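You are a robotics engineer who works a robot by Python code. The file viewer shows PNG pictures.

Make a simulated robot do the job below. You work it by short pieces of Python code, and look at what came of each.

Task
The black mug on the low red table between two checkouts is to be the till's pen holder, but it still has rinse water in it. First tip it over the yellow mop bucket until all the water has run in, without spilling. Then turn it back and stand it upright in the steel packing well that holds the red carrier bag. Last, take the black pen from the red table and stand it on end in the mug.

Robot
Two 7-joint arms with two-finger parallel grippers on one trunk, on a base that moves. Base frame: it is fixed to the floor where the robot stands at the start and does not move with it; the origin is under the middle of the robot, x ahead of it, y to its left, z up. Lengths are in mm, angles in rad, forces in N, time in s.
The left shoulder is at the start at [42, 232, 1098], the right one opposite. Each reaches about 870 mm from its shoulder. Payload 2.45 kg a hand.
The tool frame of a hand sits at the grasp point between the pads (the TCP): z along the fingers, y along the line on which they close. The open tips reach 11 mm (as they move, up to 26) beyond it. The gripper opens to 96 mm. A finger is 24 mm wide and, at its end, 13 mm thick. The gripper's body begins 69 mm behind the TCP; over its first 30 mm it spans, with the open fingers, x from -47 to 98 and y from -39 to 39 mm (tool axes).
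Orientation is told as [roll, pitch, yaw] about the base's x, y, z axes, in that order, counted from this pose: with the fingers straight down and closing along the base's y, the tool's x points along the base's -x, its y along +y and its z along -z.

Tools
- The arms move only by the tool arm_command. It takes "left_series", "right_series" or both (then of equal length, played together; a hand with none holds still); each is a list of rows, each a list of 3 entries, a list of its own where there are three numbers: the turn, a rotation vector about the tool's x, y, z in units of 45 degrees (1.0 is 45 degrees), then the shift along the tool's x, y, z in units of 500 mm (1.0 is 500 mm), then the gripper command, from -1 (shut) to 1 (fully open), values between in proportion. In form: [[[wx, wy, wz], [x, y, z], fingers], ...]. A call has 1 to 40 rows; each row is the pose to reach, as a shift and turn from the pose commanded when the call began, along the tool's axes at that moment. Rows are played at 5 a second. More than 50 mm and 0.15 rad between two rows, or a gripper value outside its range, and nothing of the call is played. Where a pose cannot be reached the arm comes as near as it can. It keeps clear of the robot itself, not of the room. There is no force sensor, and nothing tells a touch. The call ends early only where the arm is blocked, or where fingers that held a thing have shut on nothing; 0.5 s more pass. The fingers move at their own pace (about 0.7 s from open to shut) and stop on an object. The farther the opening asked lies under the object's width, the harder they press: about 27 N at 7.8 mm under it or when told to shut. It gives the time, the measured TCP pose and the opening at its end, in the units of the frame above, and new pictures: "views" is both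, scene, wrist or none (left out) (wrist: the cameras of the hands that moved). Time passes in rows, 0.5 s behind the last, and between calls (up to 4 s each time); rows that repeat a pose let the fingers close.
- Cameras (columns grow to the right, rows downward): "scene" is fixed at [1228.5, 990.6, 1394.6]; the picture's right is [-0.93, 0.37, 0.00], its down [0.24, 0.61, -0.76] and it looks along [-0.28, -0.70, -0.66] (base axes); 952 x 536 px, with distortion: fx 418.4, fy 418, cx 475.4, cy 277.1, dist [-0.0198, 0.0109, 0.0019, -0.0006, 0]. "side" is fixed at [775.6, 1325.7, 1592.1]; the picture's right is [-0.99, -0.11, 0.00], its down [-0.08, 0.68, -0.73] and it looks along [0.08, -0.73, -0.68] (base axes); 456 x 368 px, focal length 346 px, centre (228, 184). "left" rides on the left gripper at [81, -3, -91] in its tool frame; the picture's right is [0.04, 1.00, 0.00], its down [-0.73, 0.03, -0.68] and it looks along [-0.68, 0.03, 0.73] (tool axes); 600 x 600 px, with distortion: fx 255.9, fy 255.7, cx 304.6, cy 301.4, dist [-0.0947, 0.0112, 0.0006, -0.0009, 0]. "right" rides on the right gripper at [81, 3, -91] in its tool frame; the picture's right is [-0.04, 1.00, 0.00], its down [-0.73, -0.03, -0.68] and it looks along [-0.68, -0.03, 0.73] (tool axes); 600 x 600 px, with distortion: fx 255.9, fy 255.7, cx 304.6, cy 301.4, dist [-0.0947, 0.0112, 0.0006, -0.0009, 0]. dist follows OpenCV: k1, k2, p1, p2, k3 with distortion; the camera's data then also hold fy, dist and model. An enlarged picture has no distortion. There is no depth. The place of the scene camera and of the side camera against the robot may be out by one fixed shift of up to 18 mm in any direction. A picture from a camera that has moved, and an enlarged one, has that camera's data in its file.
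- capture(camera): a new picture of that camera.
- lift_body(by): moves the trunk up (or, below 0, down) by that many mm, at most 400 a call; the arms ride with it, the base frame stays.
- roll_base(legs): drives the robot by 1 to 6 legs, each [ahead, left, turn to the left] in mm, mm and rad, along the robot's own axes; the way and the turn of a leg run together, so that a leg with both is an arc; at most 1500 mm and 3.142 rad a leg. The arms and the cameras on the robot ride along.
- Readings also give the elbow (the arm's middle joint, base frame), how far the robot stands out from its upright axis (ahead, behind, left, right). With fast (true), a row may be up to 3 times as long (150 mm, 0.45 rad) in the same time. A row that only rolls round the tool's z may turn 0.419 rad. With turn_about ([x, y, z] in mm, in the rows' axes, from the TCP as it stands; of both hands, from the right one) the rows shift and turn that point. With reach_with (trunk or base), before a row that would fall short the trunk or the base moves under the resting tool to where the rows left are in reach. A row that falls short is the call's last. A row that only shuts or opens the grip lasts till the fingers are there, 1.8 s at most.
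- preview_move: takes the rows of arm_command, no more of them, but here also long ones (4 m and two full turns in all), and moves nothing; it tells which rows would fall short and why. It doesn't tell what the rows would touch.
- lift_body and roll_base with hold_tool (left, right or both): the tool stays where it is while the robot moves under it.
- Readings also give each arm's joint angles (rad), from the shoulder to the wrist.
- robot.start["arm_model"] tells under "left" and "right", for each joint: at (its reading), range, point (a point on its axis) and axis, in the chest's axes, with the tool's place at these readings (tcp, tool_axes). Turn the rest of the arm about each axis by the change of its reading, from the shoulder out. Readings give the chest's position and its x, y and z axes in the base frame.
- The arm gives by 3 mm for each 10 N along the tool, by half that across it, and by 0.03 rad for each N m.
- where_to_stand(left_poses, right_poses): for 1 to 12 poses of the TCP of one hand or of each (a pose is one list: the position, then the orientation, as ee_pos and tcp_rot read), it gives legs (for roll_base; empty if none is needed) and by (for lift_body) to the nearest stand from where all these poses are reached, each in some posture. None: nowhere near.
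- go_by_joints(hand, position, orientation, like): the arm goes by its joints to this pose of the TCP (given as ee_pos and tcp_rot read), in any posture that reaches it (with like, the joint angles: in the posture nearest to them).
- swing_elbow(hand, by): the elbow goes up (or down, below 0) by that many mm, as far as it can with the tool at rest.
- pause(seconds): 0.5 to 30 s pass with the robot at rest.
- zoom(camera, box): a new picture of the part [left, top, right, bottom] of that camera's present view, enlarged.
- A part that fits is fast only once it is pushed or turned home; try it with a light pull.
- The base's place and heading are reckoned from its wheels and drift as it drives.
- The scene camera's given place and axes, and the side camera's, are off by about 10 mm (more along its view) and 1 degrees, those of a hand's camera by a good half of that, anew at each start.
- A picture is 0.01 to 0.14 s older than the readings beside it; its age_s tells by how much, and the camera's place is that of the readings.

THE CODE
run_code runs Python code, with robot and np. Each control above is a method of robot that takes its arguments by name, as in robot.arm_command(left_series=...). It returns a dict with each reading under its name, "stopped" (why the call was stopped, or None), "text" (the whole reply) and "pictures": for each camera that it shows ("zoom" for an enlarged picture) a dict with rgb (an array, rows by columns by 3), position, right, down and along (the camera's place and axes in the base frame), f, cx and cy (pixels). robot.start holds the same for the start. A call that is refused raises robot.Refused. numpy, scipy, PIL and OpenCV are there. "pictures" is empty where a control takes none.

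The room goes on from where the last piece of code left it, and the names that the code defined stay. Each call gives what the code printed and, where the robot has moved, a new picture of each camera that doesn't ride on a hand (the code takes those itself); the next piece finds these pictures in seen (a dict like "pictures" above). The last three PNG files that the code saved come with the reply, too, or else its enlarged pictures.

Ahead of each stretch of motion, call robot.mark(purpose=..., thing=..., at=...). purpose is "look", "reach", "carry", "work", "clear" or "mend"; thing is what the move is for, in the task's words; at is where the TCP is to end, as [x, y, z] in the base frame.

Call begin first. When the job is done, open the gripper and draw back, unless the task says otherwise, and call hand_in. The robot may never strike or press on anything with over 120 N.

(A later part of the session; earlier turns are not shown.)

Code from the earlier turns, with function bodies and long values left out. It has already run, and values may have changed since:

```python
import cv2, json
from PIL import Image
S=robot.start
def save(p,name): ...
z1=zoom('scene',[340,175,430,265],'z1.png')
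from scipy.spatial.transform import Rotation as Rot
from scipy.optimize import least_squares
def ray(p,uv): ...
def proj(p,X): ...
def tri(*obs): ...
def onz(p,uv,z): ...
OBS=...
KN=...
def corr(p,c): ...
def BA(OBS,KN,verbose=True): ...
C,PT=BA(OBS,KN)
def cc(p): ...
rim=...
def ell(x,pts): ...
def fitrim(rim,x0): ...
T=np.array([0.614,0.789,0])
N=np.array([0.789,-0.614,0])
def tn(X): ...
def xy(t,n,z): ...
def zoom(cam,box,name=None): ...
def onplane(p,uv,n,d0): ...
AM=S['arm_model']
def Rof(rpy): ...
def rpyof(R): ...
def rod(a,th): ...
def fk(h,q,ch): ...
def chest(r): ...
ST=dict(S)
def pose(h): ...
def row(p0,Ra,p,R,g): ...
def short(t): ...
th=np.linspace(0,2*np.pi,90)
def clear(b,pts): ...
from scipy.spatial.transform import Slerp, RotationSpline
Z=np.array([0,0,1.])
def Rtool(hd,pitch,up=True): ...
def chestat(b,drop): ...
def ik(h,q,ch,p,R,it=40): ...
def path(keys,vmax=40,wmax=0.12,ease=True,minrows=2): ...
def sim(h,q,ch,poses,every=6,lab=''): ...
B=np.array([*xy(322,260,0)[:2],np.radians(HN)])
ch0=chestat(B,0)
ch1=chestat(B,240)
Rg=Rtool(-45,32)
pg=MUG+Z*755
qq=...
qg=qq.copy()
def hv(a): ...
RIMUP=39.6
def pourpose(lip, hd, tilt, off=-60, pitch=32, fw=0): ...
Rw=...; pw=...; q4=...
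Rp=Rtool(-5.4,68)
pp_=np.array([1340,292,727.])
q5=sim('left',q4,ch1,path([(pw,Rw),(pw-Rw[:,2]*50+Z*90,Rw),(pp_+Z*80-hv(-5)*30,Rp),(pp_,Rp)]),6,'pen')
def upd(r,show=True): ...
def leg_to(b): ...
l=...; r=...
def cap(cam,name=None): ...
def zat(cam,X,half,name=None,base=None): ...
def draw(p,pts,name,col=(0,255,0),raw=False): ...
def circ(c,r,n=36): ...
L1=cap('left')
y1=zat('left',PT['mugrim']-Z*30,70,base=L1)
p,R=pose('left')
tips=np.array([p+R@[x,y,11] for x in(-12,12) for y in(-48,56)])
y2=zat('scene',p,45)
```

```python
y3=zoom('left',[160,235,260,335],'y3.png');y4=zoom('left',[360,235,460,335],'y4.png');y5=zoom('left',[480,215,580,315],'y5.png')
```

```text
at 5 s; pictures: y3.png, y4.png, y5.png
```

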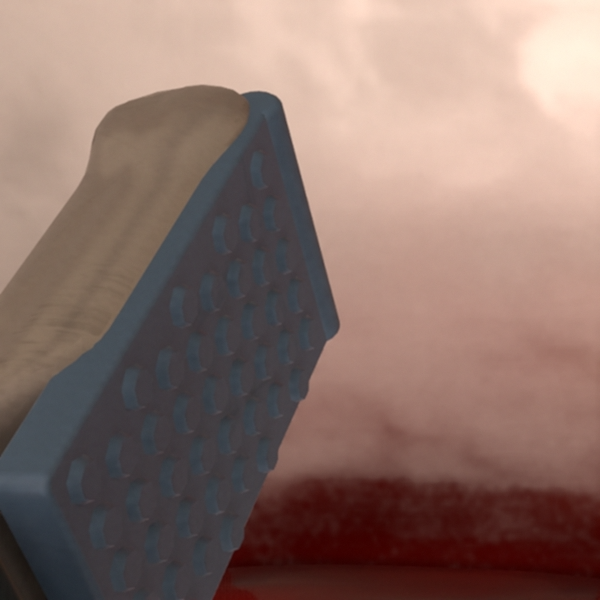

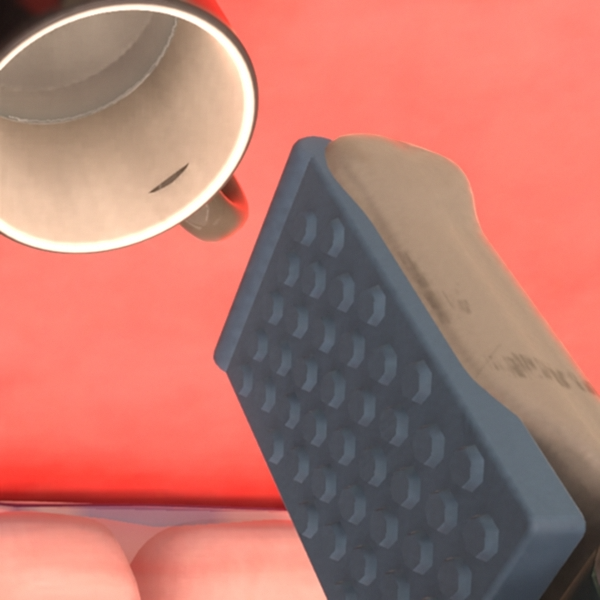

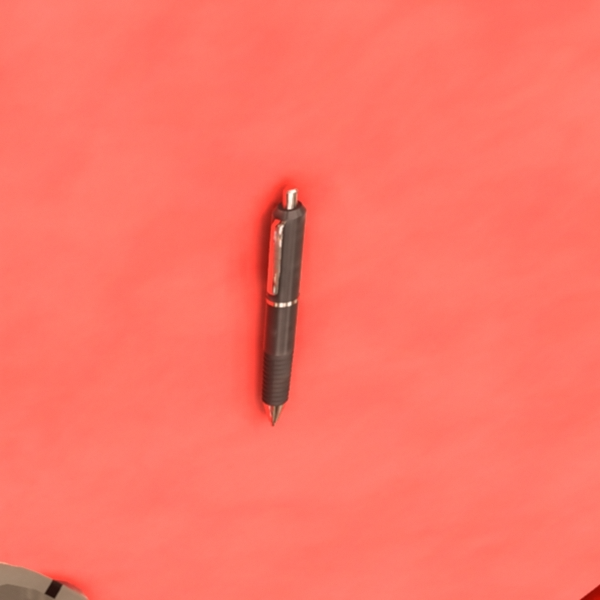

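```python
p,R=pose('left')
for n,(pic,uv,X) in {'f1':(y3,(277,99),[11,-48,10]),'f2':(y3,(339,329),[-11,-48,10]),'f3':(y4,(297,143),[11,48,10]),'f4':(y4,(215,359),[-11,48,10])}.items():
    OBS[n]=[(pic,uv),(pic,(uv[0]+.3,uv[1]+.3))];KN[n]=(p+R@X,[1,1,1])
OBS['mugrim'].append((y1,(295,359)));OBS['pentip'].append((y5,(273,427)));OBS['penbut'].append((y5,(291,190)))
_tri=tri
def tri0(*obs):
    if obs[0][0] is obs[1][0]:
        o,d=ray(*obs[0]);return o+d*130,None
    return _tri(*obs)
tri=tri0
C,PT=BA(OBS,KN)
tri=_tri
# water level
o,d=ray(cc(y1),(260,357));ss=np.linspace(380,520,500);X=o+ss[:,None]*d;rr=np.linalg.norm(X[:,:2]-PT['mugrim'][:2],axis=1);print('water z',X[np.where(rr<36)[0][-1]])
print('floor edge',[tn(onz(cc(L1),uv,697)) for uv in[(299,40),(297,200),(293,330)]],'bag',tn(onz(cc(L1),(250,335),740)))
print('handle',onz(cc(y1),(380,435),775)-PT['mugrim'])
# right arm tuck
pr,Rr=pose('right');ch=chest(ST)
for tg,Rt in [(xy(-130,450,960),Rtool(-70,80,False)),(xy(-60,450,930),Rtool(-50,80,False)),(xy(-200,500,930),Rtool(-60,75,False))]:
    qr=sim('right',ST['right_joint angles'],ch,path([(pr,Rr),(tg,Rt)]),5,'tuck')
    for dr in np.linspace(0,250,8): qr,e,pts=ik('right',qr,chestat(B,dr),tg-Z*dr,Rt)
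    print('low',qr,e,tn(pts[3]),tn(pts[5]))
```

```text
mugrim [1098.5   30.4  793.2] [2.7 0.2] [ 1.  -0.7] [ 0.6 -0.5] [-0.1 -1. ] [0.2 1.3]
tcorner [1002.8   29.2  694.9] [0.1 0.6] [ 0.1 -0.7]
pentip [1448.   278.9  701.4] [-0. -0.] [-1.  -0.7] [-0.3  0.5] [-0.  -0.5]
penbut [1307.   291.3  702.1] [-3.5 -1.9] [-1.4 -1.5] [-0.2 -0.6] [ 0.1 -0.8]
wring [569.5 449.8 278.3] [ 5.5 -1.9] [5.5 2.1] [1.  1.9] [-2.   0.3]
scr1 [794.1  57.4 195.2] [ 0.1 -0.1] [-0.2  0.4] [-0.2 -0.6]
scr2 [794.3  58.5 616.8] [ 0.  -0.1] [-0.1 -0.2]
scr3 [ 434.4 -401.1  192.7] [-0.  -0.1] [-0.6  0.4] [ 0.2 -0.4]
tf1 [1017.1   15.7   -2. ] [ 0.3 -0.1] [0.2 0.1] [-0.2 -1.1]
tf2 [1467.5  592.9   -1.3] [-0.   0.6] [0.6 0.3]
wtop1 [845.2 143.9 782.6] [-0.7  1.4] [0.5 3.5] [1.4 3.7]
wbot1 [838.5 145.1 661.7] [-0.2  0.4] [-0.2  0.1] [1.2 1. ]
wtop2 [ 391.6 -436.8  783.4] [ 0.1 -0. ] [-0.9  0. ] [ 0.8 -0.4]
Lp [ 460.5  212.4 1020.4] [0.3 0.4] [-0.3 -0.3]
Lo [ 460.2  317.5 1020.2] [ 0.  -0.5] [-0.4  0.3]
Rp [ 466.6 -219.1 1055.1] [-0.4  0.4] [-0.1 -0.3]
Ro [ 465.4 -113.8 1054.6] [ 0.1 -0.4] [-1.1  0. ]
f1 [ 891.4  -12.7 1020.2] [0.2 0.2] [-0.1 -0.1]
f2 [ 910.1  -26.6 1020.9] [0.1 0. ] [-0.2 -0.3]
f3 [ 950.6   63.6 1019.9] [0.1 0.2] [-0.2 -0.1]
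f4 [ 968.7   49.2 1020.5] [0.2 0.1] [-0.1 -0.2]
{'scene': array([-0.632,  8.953, 17.988, -0.013,  0.001, -0.007]), 'side': array([ 3.688, 10.348,  8.289,  0.01 ,  0.001,  0.012]), 'left': array([-0.135,  4.816,  3.035, -0.001, -0.002, -0.001]), 'right': array([10.26 , -7.274,  6.398, -0.005, -0.003,  0.   ])} 21.577491253693715 [2.065 1.159 1.968]
water z [1129.996   13.166  733.307]
floor edge [array([571., 602., 697.]), array([573., 809., 697.]), array([ 570., 1138.,  697.])] bag [ 471. 1111.  740.]
handle [ 65.858  11.666 -18.158]
tuck 4 [ 1.68  1.12 -1.09  2.24 -1.32  1.94 -1.78] 0.0 el [-203.  478. 1111.] wr [  56.  615. 1235.] tcp [  51.  627. 1028.]
tuck 8 [ 1.58  1.73 -1.06  2.51 -1.34  1.76 -1.93] 0.013 el [-249.  278. 1115.] wr [ -42.  506. 1196.] tcp [-52. 526. 989.]
tuck 9 [ 1.54  1.9  -1.07  2.51 -1.35  1.69 -2.05] 0.041 el [-239.  222. 1123.] wr [ -73.  485. 1188.] tcp [-78. 500. 980.]
tuck 10 [ 1.52  2.07 -1.12  2.51 -1.38  1.61 -2.17] 0.054 el [-220.  167. 1132.] wr [-102.  459. 1179.] tcp [-104.  475.  970.]
tuck 11 [ 1.51  2.19 -1.16  2.51 -1.4   1.56 -2.24] 0.054 el [-203.  134. 1137.] wr [-119.  439. 1172.] tcp [-121.  458.  963.]
tuck 12 [ 1.51  2.24 -1.19  2.51 -1.41  1.52 -2.28] 0.051 el [-193.  118. 1141.] wr [-127.  428. 1168.] tcp [-130.  450.  960.]
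low [ 2.08   2.566 -1.218  2.513 -1.298  1.652 -2.611] 0.13589186860570523 [-122.  120.  849.] [-158.  427.  926.]
tuck 4 [ 1.64  1.11 -1.08  2.31 -1.34  1.9  -1.83] 0.0 el [-201.  483. 1104.] wr [  71.  603. 1219.] tcp [  68.  617. 1012.]
tuck 7 [ 1.45  1.53 -0.97  2.51 -1.34  1.76 -1.99] 0.077 el [-248.  348. 1105.] wr [  -1.  533. 1184.] tcp [  4. 533. 971.]
tuck 8 [ 1.25  1.72 -0.85  2.51 -1.34  1.63 -2.15] 0.138 el [-249.  286. 1127.] wr [ -37.  519. 1174.] tcp [-17. 505. 957.]
tuck 9 [ 1.06  2.   -0.83  2.51 -1.31  1.39 -2.36] 0.183 el [-228.  217. 1184.] wr [ -75.  495. 1161.] tcp [-39. 478. 944.]
tuck 10 [ 0.97  2.19 -0.9   2.51 -1.28  1.19 -2.52] 0.203 el [-200.  181. 1228.] wr [-100.  473. 1150.] tcp [-53. 459. 935.]
tuck 11 [ 0.9   2.29 -0.93  2.51 -1.25  1.07 -2.62] 0.209 el [-181.  170. 1256.] wr [-112.  460. 1145.] tcp [-60. 450. 930.]
low [ 2.003  2.566 -1.313  2.513 -1.221  1.526 -2.978] 0.3164845233532535 [-123.  121.  867.] [-164.  435.  901.]
tuck 4 [ 1.65  1.13 -1.1   2.18 -1.4   1.92 -1.95] 0.0 el [-205.  474. 1106.] wr [  41.  635. 1228.] tcp [  36.  652. 1022.]
tuck 9 [ 1.5   1.85 -1.16  2.4  -1.51  1.58 -2.29] 0.0 el [-243.  240. 1121.] wr [ -98.  519. 1167.] tcp [-111.  557.  964.]
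tuck 13 [ 1.51  2.19 -1.36  2.35 -1.59  1.33 -2.57] 0.001 el [-202.  133. 1133.] wr [-180.  450. 1130.] tcp [-200.  500.  930.]
low [ 1.748  2.545 -1.355  2.465 -1.469  1.139 -2.797] 6.573957888653374e-06 [-129.  141.  932.] [-180.  450.  880.]
at 5 s; pictures: none, as the robot has not moved
```

```python
G=lambda mm: float(np.clip(mm/48.-1,-1,1))
def rows(h,poses,g):
    p0,Ra=pose(h);g=np.broadcast_to(g,len(poses))
    return [row(p0,Ra,p,R,gi) for (p,R),gi in zip(poses,g)]
MUG=np.r_[PT['mugrim'][:2],0];Rg=Rtool(-52,32);pg=MUG+Z*753-hv(-52)*1
ps,Rs_=pose('left');pre=pg-Rg[:,2]*75
PL=path([(ps,Rs_),((ps+pre)/2+Z*10-N*10,Rtool(-45,62)@rod(Z,-np.pi/2)),(pre,Rg)],wmax=0.135)
n=len(PL);print(n)
pr,Rr=pose('right');tg,Rt=xy(-250,600,1020),Rtool(-80,80,False)
s=np.arange(1,n+1)/n;s=s*s*(3-2*s);sl=Slerp([0,1],Rot.from_matrix([Rr,Rt]))
PR=[(pr+(tg-pr)*x,sl(x).as_matrix()) for x in s]
sim('left',ST['left_joint angles'],chest(ST),PL,8);qr=sim('right',ST['right_joint angles'],chest(ST),PR,8)
for dr in np.linspace(0,250,8): qr,e,pts=ik('right',qr,chestat(B,dr),tg-Z*dr,Rt)
print('low',qr,e,tn(pts[3]),tn(pts[5]))
LS=rows('left',PL,G(90));RS=rows('right',PR,1)
print(np.linalg.norm(LS[-1][0])*45)
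pv=robot.preview_move(left_series=LS,right_series=RS);print(pv['text'])
if 'every row' in pv['text']:
    robot.mark(purpose='reach',thing='black mug',at=list(map(float,pg)))
    r=upd(robot.arm_command(left_series=LS,right_series=RS));print(pre,rpyof(Rg),tn(ST['right_elbow']),ST['right_joint angles'])
    L2=cap('left');draw(L2,np.vstack([circ(PT['mugrim'],40)]+[xy(635,n_,783) for n_ in range(700,1000,20)]),'l.png')
```

```text
28
 7 [ 1.5   1.09 -1.09  2.1   1.41 -1.74  0.05] 0.0 el [ 850.  487. 1078.] wr [ 612.  671. 1181.] tcp [615. 730. 983.]
 15 [ 1.29  1.34 -1.2   2.18  1.12 -1.21 -1.06] 0.0 el [ 886.  407. 1065.] wr [ 674.  644. 1076.] tcp [662. 750. 899.]
 23 [ 1.08  1.43 -1.39  2.09  0.52 -0.61 -1.78] 0.0 el [ 894.  370. 1057.] wr [725. 618. 953.] tcp [701. 775. 821.]
 27 [ 0.97  1.42 -1.41  1.97  0.1  -0.33 -1.82] 0.0 el [ 894.  368. 1048.] wr [757. 615. 902.] tcp [714. 785. 793.]
 7 [ 1.75  0.91 -1.14  1.93 -1.39  2.01 -1.93] 0.0 el [-159.  536. 1125.] wr [  78.  696. 1265.] tcp [  74.  702. 1058.]
 15 [ 1.68  1.39 -1.1   2.04 -1.46  1.95 -2.05] 0.0 el [-239.  392. 1111.] wr [ -78.  632. 1244.] tcp [ -91.  650. 1039.]
 23 [ 1.63  1.7  -1.14  1.92 -1.56  1.83 -2.24] 0.001 el [-250.  288. 1111.] wr [-205.  581. 1227.] tcp [-228.  607. 1023.]
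 27 [ 1.63  1.74 -1.15  1.89 -1.58  1.81 -2.27] 0.0 el [-249.  276. 1111.] wr [-226.  573. 1224.] tcp [-250.  600. 1020.]
low [ 1.844  2.039 -1.018  2.084 -1.435  1.705 -2.326] 5.973986614955774e-06 [-229.  267.  887.] [-226.  573.  974.]
167.53874419608624
every row is in reach
stopped: None {'t': 11.3, 'left_ee_pos': [1058.1, 81.2, 794.9], 'left_tcp_rot': [-0.001, 1.007, 2.232], 'left_finger_gap': 90.1, 'left_joint angles': [1.114, 1.44, -1.555, 1.979, 0.073, -0.333, -1.772], 'robot x, y, heading': [407.1, 97.5, -0.663], 'chest position': [426.2, 78.6, 1098.2]} tn [714. 785. 795.] elbow [ 891.  370. 1058.]
   left joints allow a turn about the tool's z of [1.745, -6.283]
   right joints allow a turn about the tool's z of [5.236, -0.698]
[1058.744   81.357  792.744] [0.    1.012 2.234] [-249.  278. 1096.] [1.908, 1.731, -1.382, 1.895, -1.607, 1.866, -2.274]
at 11 s; pictures: scene, side, l.png
```

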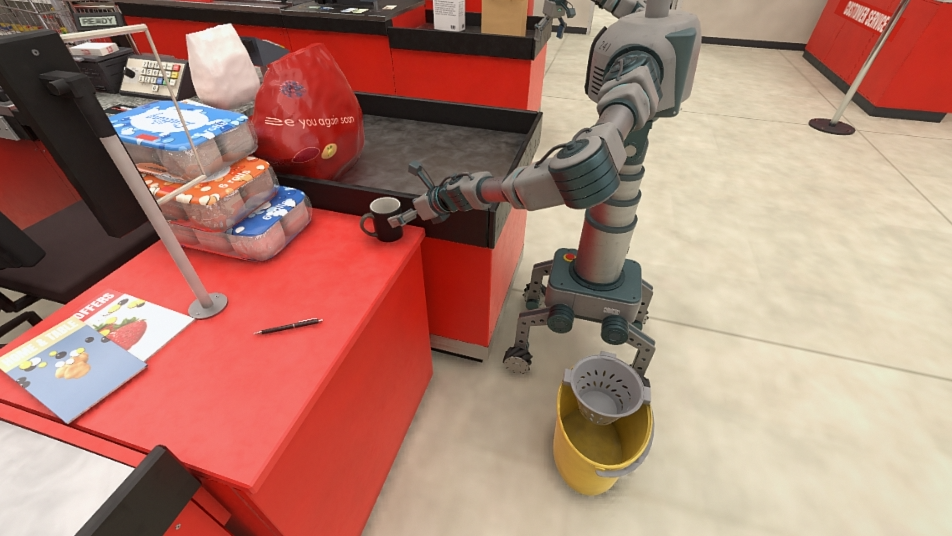

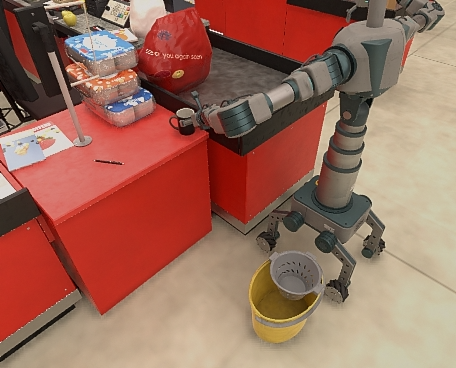

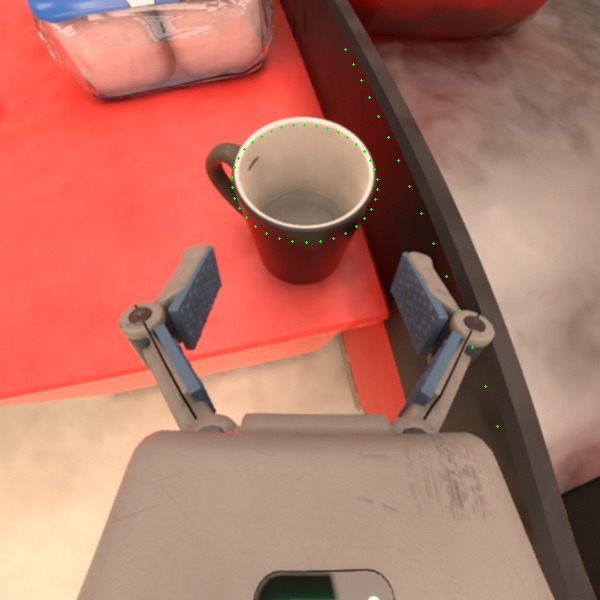

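```python
y6=zoom('left',[195,95,405,305],'y6.png')
def rimpts(p,c0,r0=38.3,n=48,w=7):
    # brightest ridge along radial lines around a guess
    g=cv2.GaussianBlur(p['rgb'].astype(np.float32).min(2),(0,0),1.0);out=[]
    from scipy.ndimage import map_coordinates
    for a in np.linspace(0,2*np.pi,n,endpoint=False):
        rr=np.linspace(r0-w,r0+w,80);uv=proj(cc(p),c0+np.outer(rr,[np.cos(a),np.sin(a),0]))
        v=map_coordinates(g,[uv[:,1],uv[:,0]],order=1);out.append(uv[v.argmax()])
    return np.array(out)
def fitc(obs,c0,r=None):
    f=lambda x: np.array([np.linalg.norm((onz(cc(p),uv,x[2])-x[:3])[:2])-(r or x[3]) for p,l in obs for uv in l])
    s=least_squares(f,np.r_[c0,38],loss='cauchy',f_scale=0.5);return s.x,np.median(np.abs(s.fun))
c0=PT['mugrim']+hv(-52)*4
o6=rimpts(y6,c0);o1=rimpts(y1,PT['mugrim']);oz=rimpts(z1,PT['mugrim'],w=5)
print(fitc([(y6,o6),(y1,o1),(z1,oz)],c0));print(fitc([(y6,o6),(y1,o1)],c0));print(fitc([(y6,o6)],c0,37.5))
print([tn(onz(cc(L2),uv,783)) for uv in[(362,70),(445,250),(510,440)]])
```

```text
(array([1100.342,   29.01 ,  793.476,   36.885]), np.float64(0.4058115295769369))
(array([1097.625,   29.236,  797.924,   36.506]), np.float64(0.40599539469492285))
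(array([1102.28 ,   26.319,  794.585,   38.   ]), np.float64(0.1356892396953775))
[array([630., 951., 783.]), array([629., 794., 783.]), array([630., 691., 783.])]
at 11 s; pictures: y6.png
```

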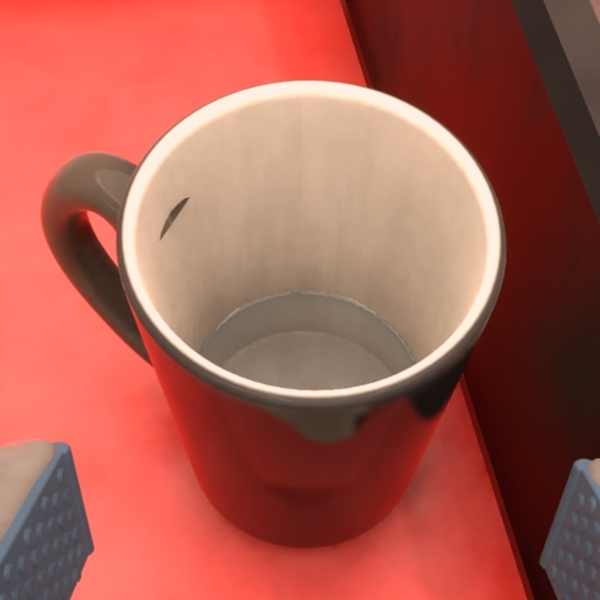

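```python
def go(poses,g,check=True,**kw):
    LS=rows('left',poses,g)
    if check:
        pv=robot.preview_move(left_series=LS)
        if 'every row' not in pv['text']: print('NOT MOVED',pv['text']);return None
    return upd(robot.arm_command(left_series=LS,**kw))
MUG=np.array([1101.5,27,0]);pg=MUG+Z*754
PL=path([pose('left'),(pg,Rg)],vmax=18)
r=go(PL+[PL[-1]],[G(90)]*len(PL)+[-1])
L3=cap('left','l.png');y7=zoom('scene',[340,160,460,260],'y7.png')
```

```text
stopped: None {'t': 14.0, 'left_ee_pos': [1102.9, 27.0, 755.3], 'left_tcp_rot': [0.0, 1.018, 2.237], 'left_finger_gap': 77.7, 'left_joint angles': [1.1, 1.21, -1.538, 1.716, 0.063, -0.298, -1.768], 'robot x, y, heading': [407.1, 97.5, -0.663], 'chest position': [426.4, 78.5, 1098.2]} tn [698. 854. 755.] elbow [ 867.  430. 1015.]
   left joints allow a turn about the tool's z of [2.269, -6.283]
at 14 s; pictures: scene, side, l.png, y7.png
```

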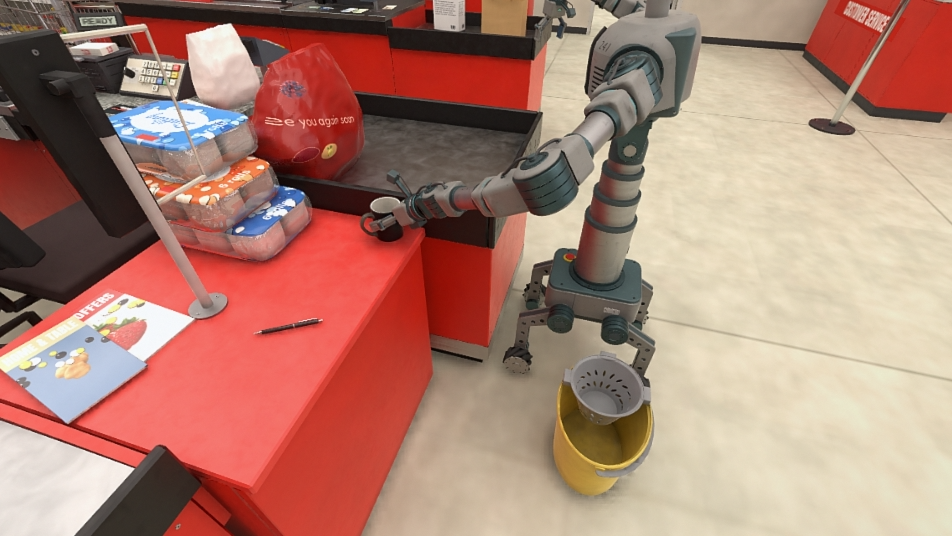

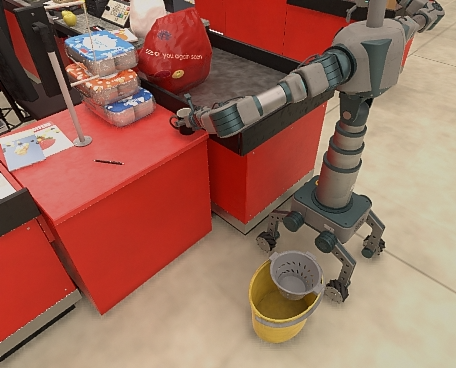

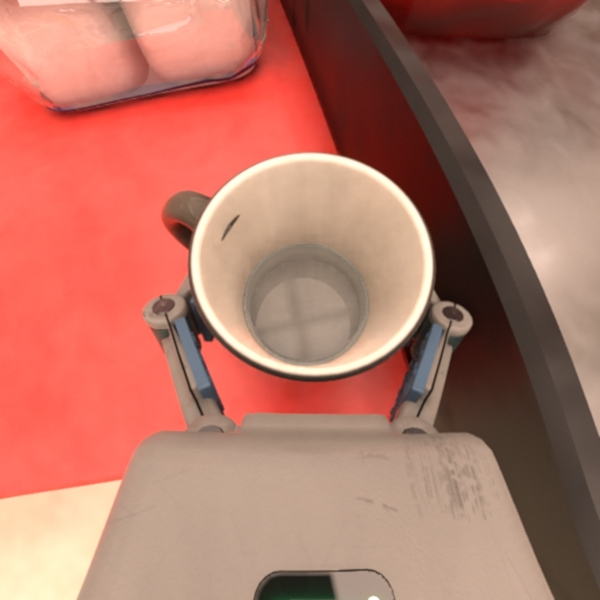

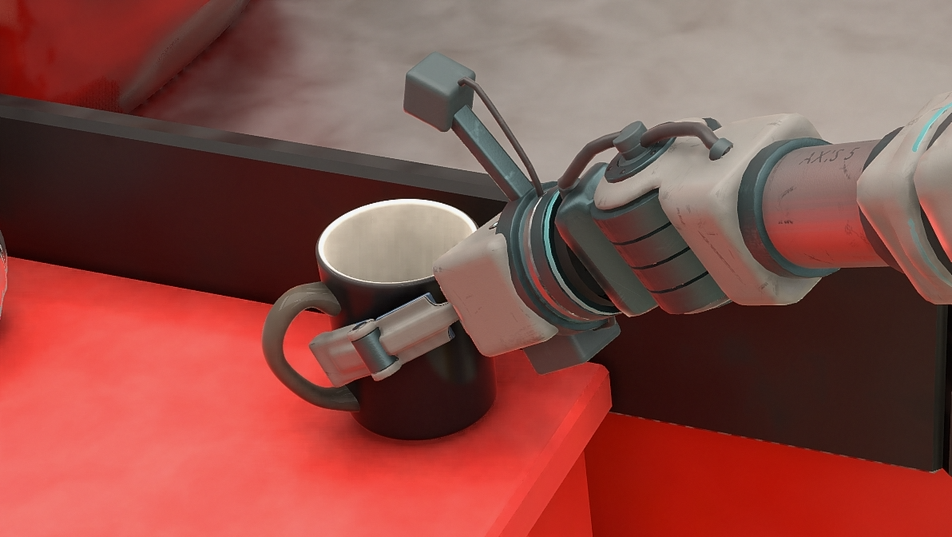

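```python
pG,RG=pose('left')
o3=rimpts(L3,MUG+Z*795);x3,_=fitc([(L3,o3)],MUG+Z*795,37.5);print(x3,_,RG.T@(x3[:3]-pG))
BK=fitrim(rim,[600,500,270,170,130,1.0]);print(tn(BK[:3]),tn(PT['wring']))
RIMUP=40
def simq(q,ch,poses):
    rg=np.array(AM['left']['range']);m=np.full(7,9.);em=0
    for p,R in poses:
        q,e,pts=ik('left',q,ch,p,R);m=np.minimum(m,np.minimum(q-rg[:,0],rg[:,1]-q));em=max(em,e)
    return q,m.round(2),round(em,3),tn(pts[3]),tn(pts[5])
tgt=xy(880,181,0)
for hdp in (55,75,95):
  for drop in (120,170,230):
    d=hv(hdp-60)
    pu,Ru=pourpose(tgt-d*20+Z*450,hdp,0)
    a=simq(ST['left_joint angles'],chest(ST),path([(pg,Rg),(pg+Z*40+T*8,Rg),(xy(850,640,790),Rtool(-20,32)),(xy(920,380,(790+410+drop)/2),Rtool(hdp-40,32)),(pu+Z*drop,Ru)]))
    q1=a[0]
    for dr in np.linspace(0,drop,8): q1,e,pts=ik('left',q1,chestat(B,dr),pu+Z*(drop-dr),Ru)
    b=simq(q1,chestat(B,drop),[pourpose(tgt-d*20+Z*np.interp(a,[0,70,130],[450,360,340]),hdp,a) for a in range(0,131,5)])
    print(hdp,drop,'carry',a[1:3],'pour',b)
```

```text
[1100.074   25.213  794.526   38.   ] 0.11170429189403208 [ 33.205   3.326 -20.887]
[617.853 499.768 257.37  187.024 138.21    0.899] [-1.5 -2.2 -4.7 -3.3 -1.1  0.2  1.7 -0.8  0.4  2.8  0.8  0.3  0.6  2.4  1.8  0.7 -0.6 -3.9  0.5  0.2  0.6 -1.5 -0.   2.5  0.1  0.8  2.1  1.9  1.9
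  3.2  1.5 -1.3  0.5  3.1 -1.7  3.6  0.1 -0.7 -6.7 -2.3 -2. ]
[774. 181. 257.] [705. 173. 278.]
55 120 carry (array([1.34, 0.72, 0.2 , 0.28, 2.18, 0.3 , 1.1 ]), np.float64(0.0)) pour (array([ 0.561,  0.708, -2.265,  0.734,  1.842, -1.391, -2.462]), array([1.4 , 1.11, 0.2 , 0.7 , 1.02, 0.38, 0.54]), np.float64(0.0), array([759., 401., 704.]), array([815., 360., 393.]))
55 170 carry (array([1.41, 0.71, 0.14, 0.27, 2.18, 0.24, 1.1 ]), np.float64(0.0)) pour (array([ 0.801,  0.875, -2.41 ,  1.12 ,  1.794, -1.302, -2.287]), array([1.48, 1.28, 0.09, 0.69, 1.07, 0.28, 0.71]), np.float64(0.001), array([804., 442., 700.]), array([815., 360., 393.]))
55 230 carry (array([1.52, 0.68, 0.01, 0.26, 2.19, 0.17, 1.1 ]), np.float64(0.0)) pour (array([ 1.046,  1.04 , -2.531,  1.433,  1.68 , -1.26 , -2.144]), array([1.58, 1.27, 0.  , 0.52, 1.18, 0.18, 0.86]), np.float64(0.0), array([841., 468., 691.]), array([815., 360., 393.]))
75 120 carry (array([1.46, 0.74, 0.36, 0.26, 2.4 , 0.38, 1.1 ]), np.float64(0.001)) pour (array([ 0.358,  0.547, -2.066,  0.087,  2.12 , -1.64 , -2.884]), array([1.51, 0.95, 0.34, 0.05, 0.74, 0.37, 0.12]), np.float64(0.018), array([735., 367., 683.]), array([877., 371., 398.]))
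75 170 carry (array([1.54, 0.73, 0.31, 0.25, 2.41, 0.34, 1.1 ]), np.float64(0.001)) pour (array([ 0.669,  0.918, -2.196,  0.88 ,  2.056, -1.426, -2.562]), array([1.61, 1.3 , 0.26, 0.62, 0.81, 0.44, 0.44]), np.float64(0.001), array([811., 415., 701.]), array([880., 371., 393.]))
75 230 carry (array([1.65, 0.72, 0.22, 0.23, 2.42, 0.29, 1.1 ]), np.float64(0.0)) pour (array([ 0.902,  1.132, -2.29 ,  1.244,  1.953, -1.349, -2.427]), array([1.71, 1.13, 0.23, 0.44, 0.91, 0.36, 0.57]), np.float64(0.001), array([854., 438., 703.]), array([880., 371., 393.]))
95 120 carry (array([1.56, 0.75, 0.5 , 0.24, 2.15, 0.39, 1.1 ]), np.float64(0.001)) pour (array([ 0.401,  0.753, -1.998,  0.371,  2.372, -1.684, -2.822]), array([1.51, 1.15, 0.51, 0.34, 0.49, 0.32, 0.18]), np.float64(0.133), array([730., 345., 679.]), array([921., 358., 425.]))
95 170 carry (array([1.65, 0.74, 0.45, 0.23, 2.18, 0.36, 1.1 ]), np.float64(0.001)) pour (array([ 0.448,  0.807, -1.957,  0.382,  2.296, -1.706, -2.854]), array([1.6 , 1.21, 0.45, 0.35, 0.57, 0.3 , 0.15]), np.float64(0.001), array([782., 373., 666.]), array([945., 360., 393.]))
95 230 carry (array([1.68, 0.74, 0.36, 0.21, 2.23, 0.32, 1.1 ]), np.float64(0.0)) pour (array([ 0.695,  1.13 , -2.07 ,  0.974,  2.253, -1.508, -2.678]), array([1.82, 1.04, 0.42, 0.41, 0.61, 0.5 , 0.32]), np.float64(0.001), array([853., 410., 693.]), array([945., 360., 393.]))
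at 14 s; pictures: none, as the robot has not moved
```

```python
hdp,drop=72,190;d=hv(hdp-60)
pu,Ru=pourpose(tgt-d*20+Z*450,hdp,0)
PL=path([(pg,Rg),(pg+Z*45+T*10,Rg),(xy(850,640,790),Rtool(-20,32)),(xy(920,380,700),Rtool(hdp-42,32)),(pu+Z*drop,Ru)],vmax=32,wmax=0.10)
print(len(PL))
robot.mark(purpose='carry',thing='black mug',at=list(map(float,pu)))
r=go(PL,-1);print(pu+Z*drop,rpyof(Ru))
L4=cap('left','l.png')
```

```text
30
stopped: None {'t': 20.6, 'left_ee_pos': [623.8, 572.5, 600.0], 'left_tcp_rot': [-0.001, 1.015, -1.888], 'left_finger_gap': 77.7, 'left_joint angles': [0.251, 1.168, -2.07, 1.967, 0.255, -1.663, 0.595], 'robot x, y, heading': [407.1, 97.5, -0.663], 'chest position': [425.5, 80.4, 1097.0]} tn [835. 141. 600.] elbow [862. 312. 936.]
   left joints allow a turn about the tool's z of [3.84, -2.618]
[624.44  570.711 600.   ] [ 0.     1.012 -1.885]
at 21 s; pictures: scene, side, l.png
```

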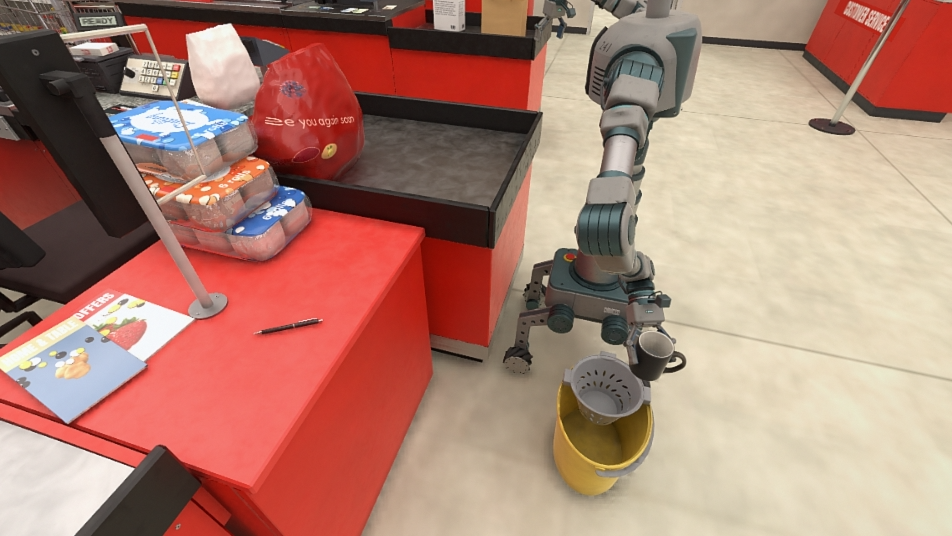

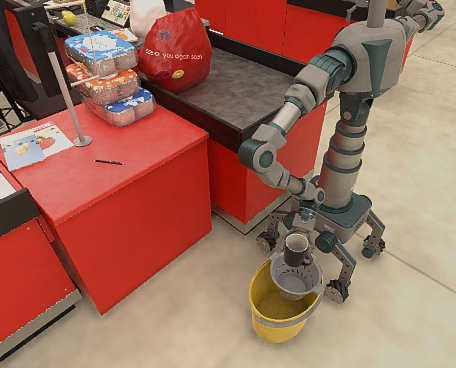

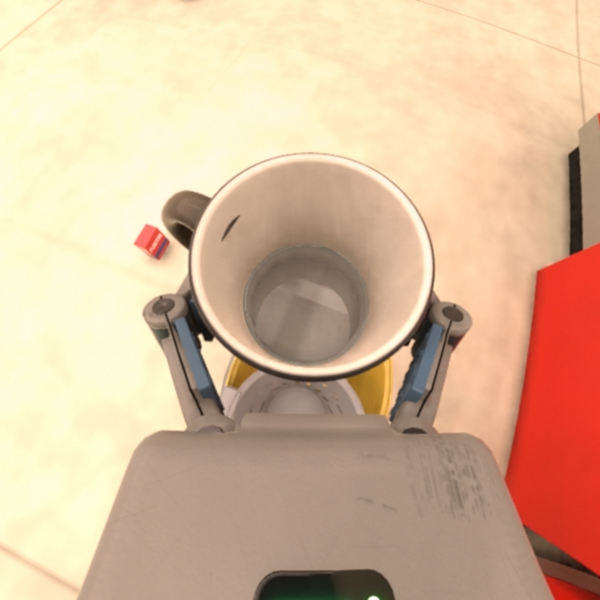

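```python
r=upd(robot.lift_body(by=-190));print(r['text'])
rimb=np.c_[BK[:2]+np.outer(BK[3]*np.cos(th),[np.cos(BK[5]),np.sin(BK[5])])+np.outer(BK[4]*np.sin(th),[-np.sin(BK[5]),np.cos(BK[5])]),np.full(len(th),BK[2])]
L5=cap('left');draw(L5,rimb,'l.png')
print(tn(ST['right_ee_pos']),tn(ST['right_elbow']))
```

```text
stopped: None {'t': 23.5, 'left_ee_pos': [625.7, 572.4, 411.1], 'left_tcp_rot': [-0.007, 1.018, -1.893], 'left_finger_gap': 77.7, 'left_joint angles': [-0.094, 1.169, -1.445, 1.911, 0.026, -1.672, 0.485], 'robot x, y, heading': [407.1, 97.4, -0.663], 'chest position': [474.2, 42.7, 908.9]} tn [836. 142. 411.] elbow [861. 287. 758.]
t: 23.5
left_ee_pos: [625.7, 572.4, 411.1]
left_tcp_rot: [-0.007, 1.018, -1.893]
left_finger_gap: 77.7
left_joint angles: [-0.094, 1.169, -1.445, 1.911, 0.026, -1.672, 0.485]
left_elbow: [756.0, 503.3, 757.6]
right_ee_pos: [318.8, -566.2, 829.9]
right_tcp_rot: [0.004, -0.171, -1.399]
right_finger_gap: 95.9
right_joint angles: [1.328, 2.117, -0.796, 2.025, -1.316, 1.47, -2.358]
right_elbow: [68.5, -319.8, 1016.4]
trunk travel left (down, up): [-76.0, 490.0]
robot x, y, heading: [407.1, 97.4, -0.663]
stands out: [413.0, 302.0, 607.0, 630.0]
chest position: [474.2, 42.7, 908.9]
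chest axes: [[0.7223, -0.5614, -0.404], [0.6137, 0.7896, 0.0], [0.319, -0.2479, 0.9148]]
[-251.  599.  830.] [-210.  250. 1016.]
at 23 s; pictures: scene, side, l.png
```

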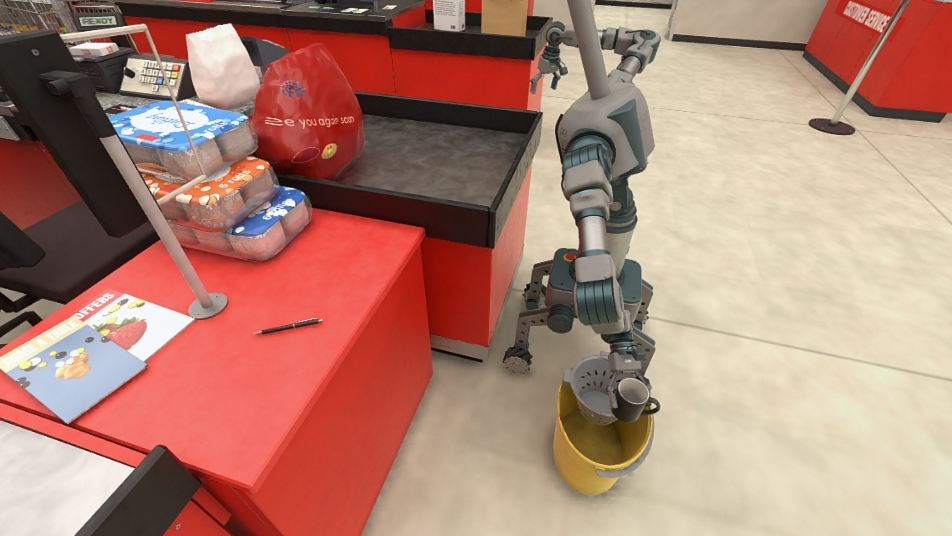

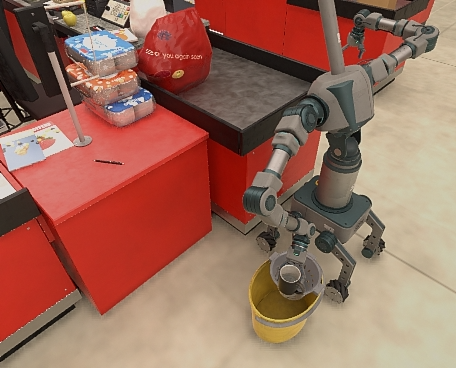

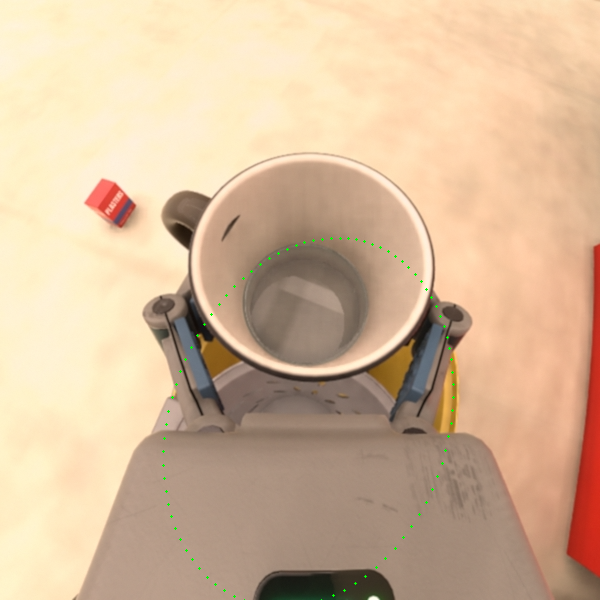

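```python
angs=[3,9,16,23,30,37,43,48,52]+list(np.arange(55,96,2.5))+[98,102,107,112,117,122,126,128]
def lipat(a): return tgt-d*np.interp(a,[0,60,100],[20,15,5])+Z*np.interp(a,[0,60,90,130],[450,365,345,340])
PP=[pourpose(lipat(a),hdp,a) for a in angs];print(len(PP))
hull=np.array([[x,y,z] for x in(-14,14) for y in(-62,62) for z in(-45,18)]+[[x,y,z] for x in(-50,100) for y in(-42,42) for z in(-69,-125)]+[[x,y,-220] for x in(-55,55) for y in(-55,55)])
print('lowest',min((p+hull@R.T)[:,2].min() for p,R in PP),simq(ST['left_joint angles'],chest(ST),PP))
robot.mark(purpose='work',thing='black mug over the yellow mop bucket',at=list(map(float,PP[-1][0])))
r=go(PP,-1)
L6=cap('left','l.png');y8=zoom('scene',[520,340,700,510],'y8.png');y9=zoom('side',[230,230,350,350],'y9.png')
```

```text
34
lowest 295.18840283335425 (array([ 0.373,  1.073, -1.443,  1.06 ,  1.555, -1.637, -2.405]), array([1.07, 1.21, 1.1 , 0.56, 1.31, 0.37, 0.6 ]), np.float64(0.001), array([844., 358., 714.]), array([880., 380., 398.]))
stopped: None {'t': 30.6, 'left_ee_pos': [669.1, 579.3, 395.3], 'left_tcp_rot': [-1.553, -0.823, -2.201], 'left_finger_gap': 77.7, 'left_joint angles': [0.344, 1.084, -1.407, 1.084, 1.539, -1.63, -2.395], 'robot x, y, heading': [407.1, 97.5, -0.663], 'chest position': [474.4, 42.5, 907.8]} tn [868. 172. 395.] elbow [847. 356. 715.]
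   left joints allow a turn about the tool's z of [0.524, -5.411]
at 32 s; pictures: scene, side, l.png, y8.png, y9.png
```

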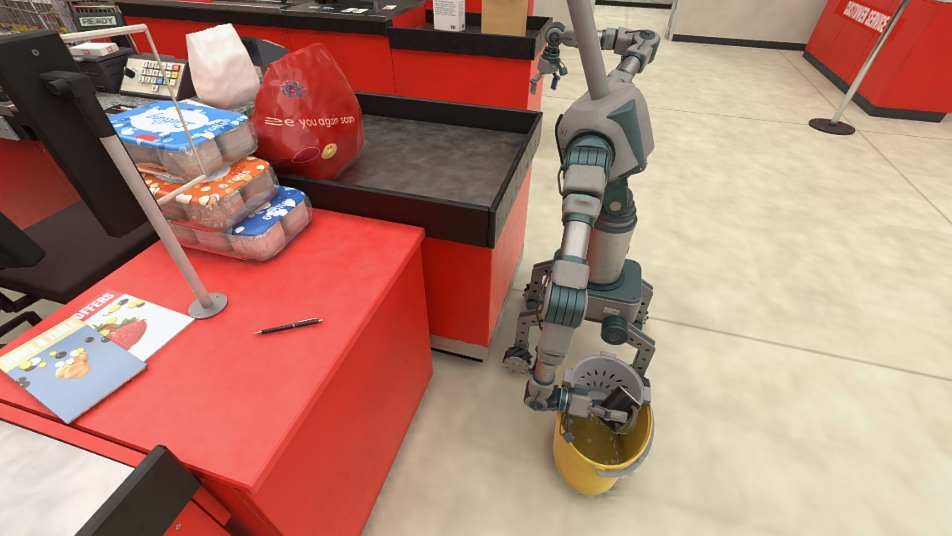

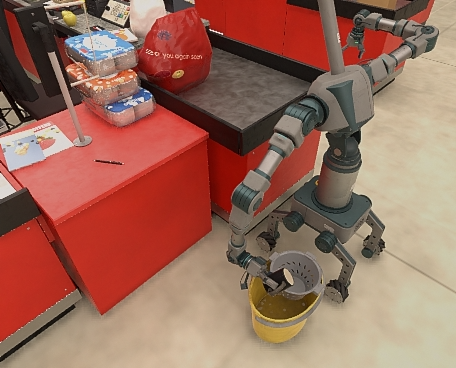

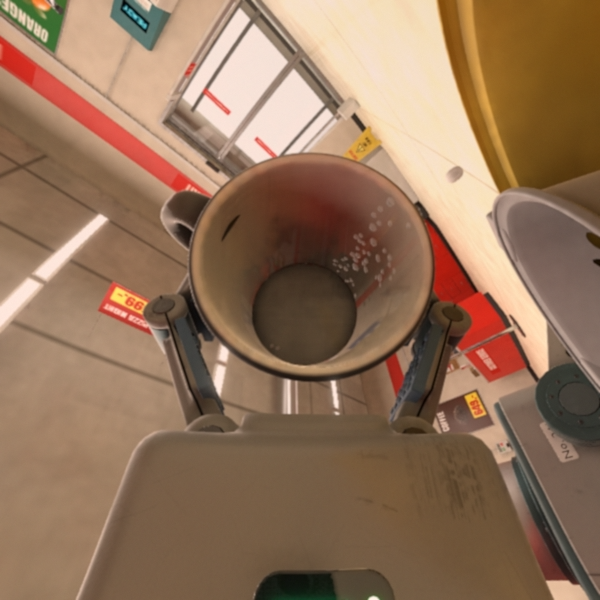

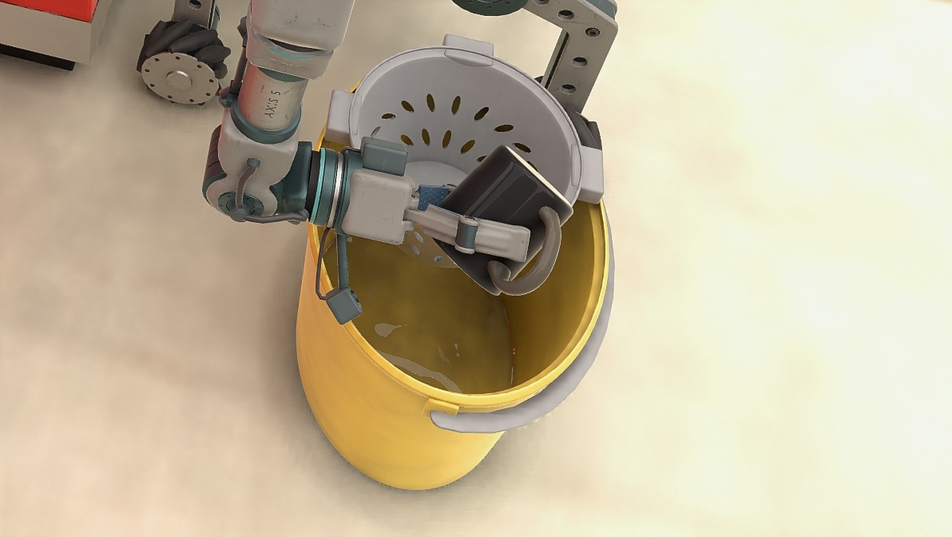

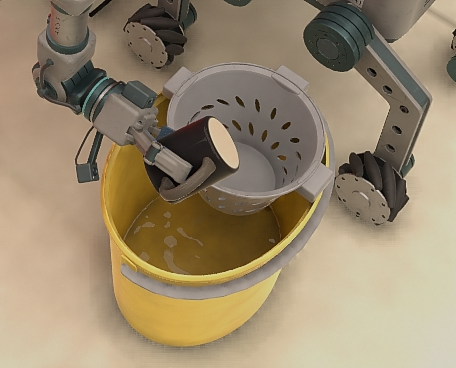

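```python
y10=zoom('left',[170,130,450,400],'y10.png')
back=[pourpose(lipat(a)+Z*dz,hdp,a) for a,dz in[(128,0),(90,25),(45,35),(0,20)]]
Rw=Rtool(-58,32);pw=xy(430,890,754)
keys=back+[(xy(980,400,620),Rtool(25,32)),(xy(930,640,830),Rtool(-15,32)),(xy(720,830,900),Rtool(-40,32)),(pw+Z*95+T*40,Rw),(pw+Z*35,Rw)]
PL=path(keys,vmax=40,wmax=0.135);print(len(PL))
q4=sim('left',ST['left_joint angles'],chest(ST),PL,3)
```

```text
52
 2 [ 0.28  1.23 -1.38  1.35  1.52 -1.43 -2.08] 0.0 el [870. 349. 760.] wr [864. 366. 442.] tcp [858. 163. 402.]
 5 [ 0.2   1.38 -1.4   1.67  1.32 -1.14 -1.55] 0.0 el [888. 348. 811.] wr [828. 336. 498.] tcp [843. 150. 410.]
 8 [ 0.12  1.45 -1.44  1.9   0.91 -1.01 -0.88] 0.0 el [893. 345. 833.] wr [783. 299. 538.] tcp [830. 139. 416.]
 11 [ 0.03  1.42 -1.48  2.04  0.43 -1.13 -0.23] 0.0 el [892. 335. 827.] wr [735. 258. 561.] tcp [824. 134. 422.]
 14 [-0.03  1.32 -1.49  2.04  0.17 -1.43  0.21] 0.0 el [881. 315. 798.] wr [695. 226. 556.] tcp [827. 136. 425.]
 17 [-0.08  1.22 -1.49  1.99 -0.   -1.71  0.52] 0.0 el [868. 295. 773.] wr [670. 200. 543.] tcp [837. 147. 434.]
 20 [-0.04  1.47 -1.52  2.16 -0.2  -1.75  0.36] 0.0 el [895. 335. 844.] wr [716. 236. 600.] tcp [892. 235. 493.]
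 23 [-0.01  1.78 -1.49  2.28 -0.36 -1.6   0.2 ] 0.0 el [899. 381. 938.] wr [772. 280. 664.] tcp [943. 323. 556.]
 26 [-0.02  2.1  -1.45  2.32 -0.55 -1.37  0.18] 0.0 el [ 867.  427. 1036.] wr [829. 324. 738.] tcp [982. 408. 628.]
 29 [-0.    2.42 -1.41  2.34 -0.77 -1.18  0.3 ] 0.0 el [ 805.  463. 1119.] wr [861. 374. 819.] tcp [988. 495. 710.]
 32 [ 0.64  2.57 -1.33  2.31 -0.83 -0.54 -0.02] 0.0 el [ 768.  307. 1169.] wr [871. 434. 896.] tcp [965. 582. 787.]
 35 [ 0.8   2.56 -1.04  2.3  -0.63 -0.21 -0.27] 0.0 el [ 766.  272. 1161.] wr [849. 499. 955.] tcp [905. 665. 845.]
 38 [ 0.67  2.57 -0.69  2.29 -0.31 -0.15 -0.47] 0.001 el [ 760.  315. 1177.] wr [797. 570. 991.] tcp [823. 743. 881.]
 41 [ 0.45  2.57 -0.33  2.21  0.08 -0.15 -0.74] 0.001 el [ 752.  380. 1186.] wr [ 736.  644. 1009.] tcp [733. 819. 900.]
 44 [ 0.22  2.57  0.    2.16  0.34 -0.2  -0.96] 0.0 el [ 743.  447. 1179.] wr [ 660.  697. 1001.] tcp [627. 869. 892.]
 47 [-0.04  2.57  0.37  2.16  0.55 -0.37 -1.18] 0.0 el [ 734.  516. 1154.] wr [569. 721. 976.] tcp [512. 886. 866.]
 50 [-0.42  2.57  0.69  2.15  0.52 -0.68 -1.24] 0.0 el [ 727.  598. 1087.] wr [496. 726. 910.] tcp [436. 890. 801.]
 51 [-0.47  2.57  0.72  2.15  0.49 -0.71 -1.24] 0.0 el [ 727.  607. 1075.] wr [490. 725. 898.] tcp [430. 890. 789.]
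at 33 s; pictures: y10.png
```

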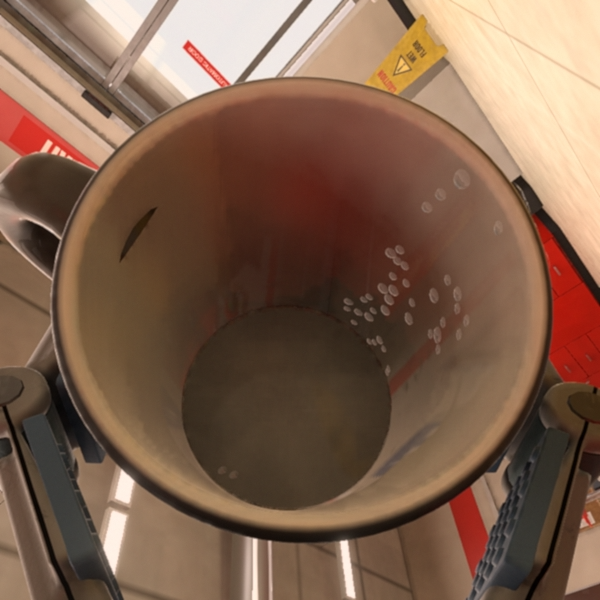

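```python
back=[pourpose(lipat(a)+Z*dz,hdp,a) for a,dz in[(128,0),(90,25),(45,45)]]+[(xy(875,190,455),Rtool(hdp-6,32))]
P1=path(back,vmax=40,wmax=0.135)
P2=path([back[-1],(xy(985,410,620),Rtool(25,32)),(xy(940,660,825),Rtool(-15,32)),(xy(720,850,895),Rtool(-40,32)),(pw+Z*110+T*60,Rw),(pw+Z*30,Rw)],vmax=42,wmax=0.135)
print(len(P1),len(P2))
robot.mark(purpose='work',thing='black mug, turned back upright',at=list(map(float,back[-1][0])))
r=go(P1,-1)
if r and r['stopped'] is None:
    print(simq(ST['left_joint angles'],chest(ST),P2))
    robot.mark(purpose='carry',thing='black mug to the steel packing well',at=list(map(float,pw)))
    r=go(P2,-1);print(pw,rpyof(Rw))
L7=cap('left','l.png');y11=zat('scene',pw,70,'y11.png');y12=zat('side',pw,55,'y12.png')
```

```text
19 33
stopped: None {'t': 37.3, 'left_ee_pos': [687.0, 575.4, 455.7], 'left_tcp_rot': [-0.005, 1.004, -1.992], 'left_finger_gap': 77.7, 'left_joint angles': [-0.017, 1.37, -1.513, 2.066, -0.017, -1.658, 0.436], 'robot x, y, heading': [407.1, 97.5, -0.663], 'chest position': [474.1, 42.3, 907.4]} tn [876. 189. 456.] elbow [886. 325. 811.]
   left joints allow a turn about the tool's z of [3.491, -2.618]
(array([-0.48 ,  2.566,  0.722,  2.146,  0.475, -0.719, -1.226]), array([0.67, 0.  , 1.05, 0.2 , 1.99, 0.34, 1.74]), np.float64(0.001), array([ 726.,  609., 1072.]), array([490., 725., 893.]))
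stopped: None {'t': 44.4, 'left_ee_pos': [963.7, -210.4, 779.9], 'left_tcp_rot': [-0.018, 1.009, 2.112], 'left_finger_gap': 77.7, 'left_joint angles': [-0.604, 2.478, 0.88, 2.164, 0.531, -0.817, -1.4], 'robot x, y, heading': [407.1, 97.5, -0.663], 'chest position': [474.6, 39.0, 908.3]} tn [426. 890. 780.] elbow [ 753.  615. 1037.]
   left joints allow a turn about the tool's z of [1.745, -4.887]
[ 966.23 -207.19  754.  ] [0.    1.012 2.129]
at 44 s; pictures: scene, side, l.png, y11.png, y12.png
```

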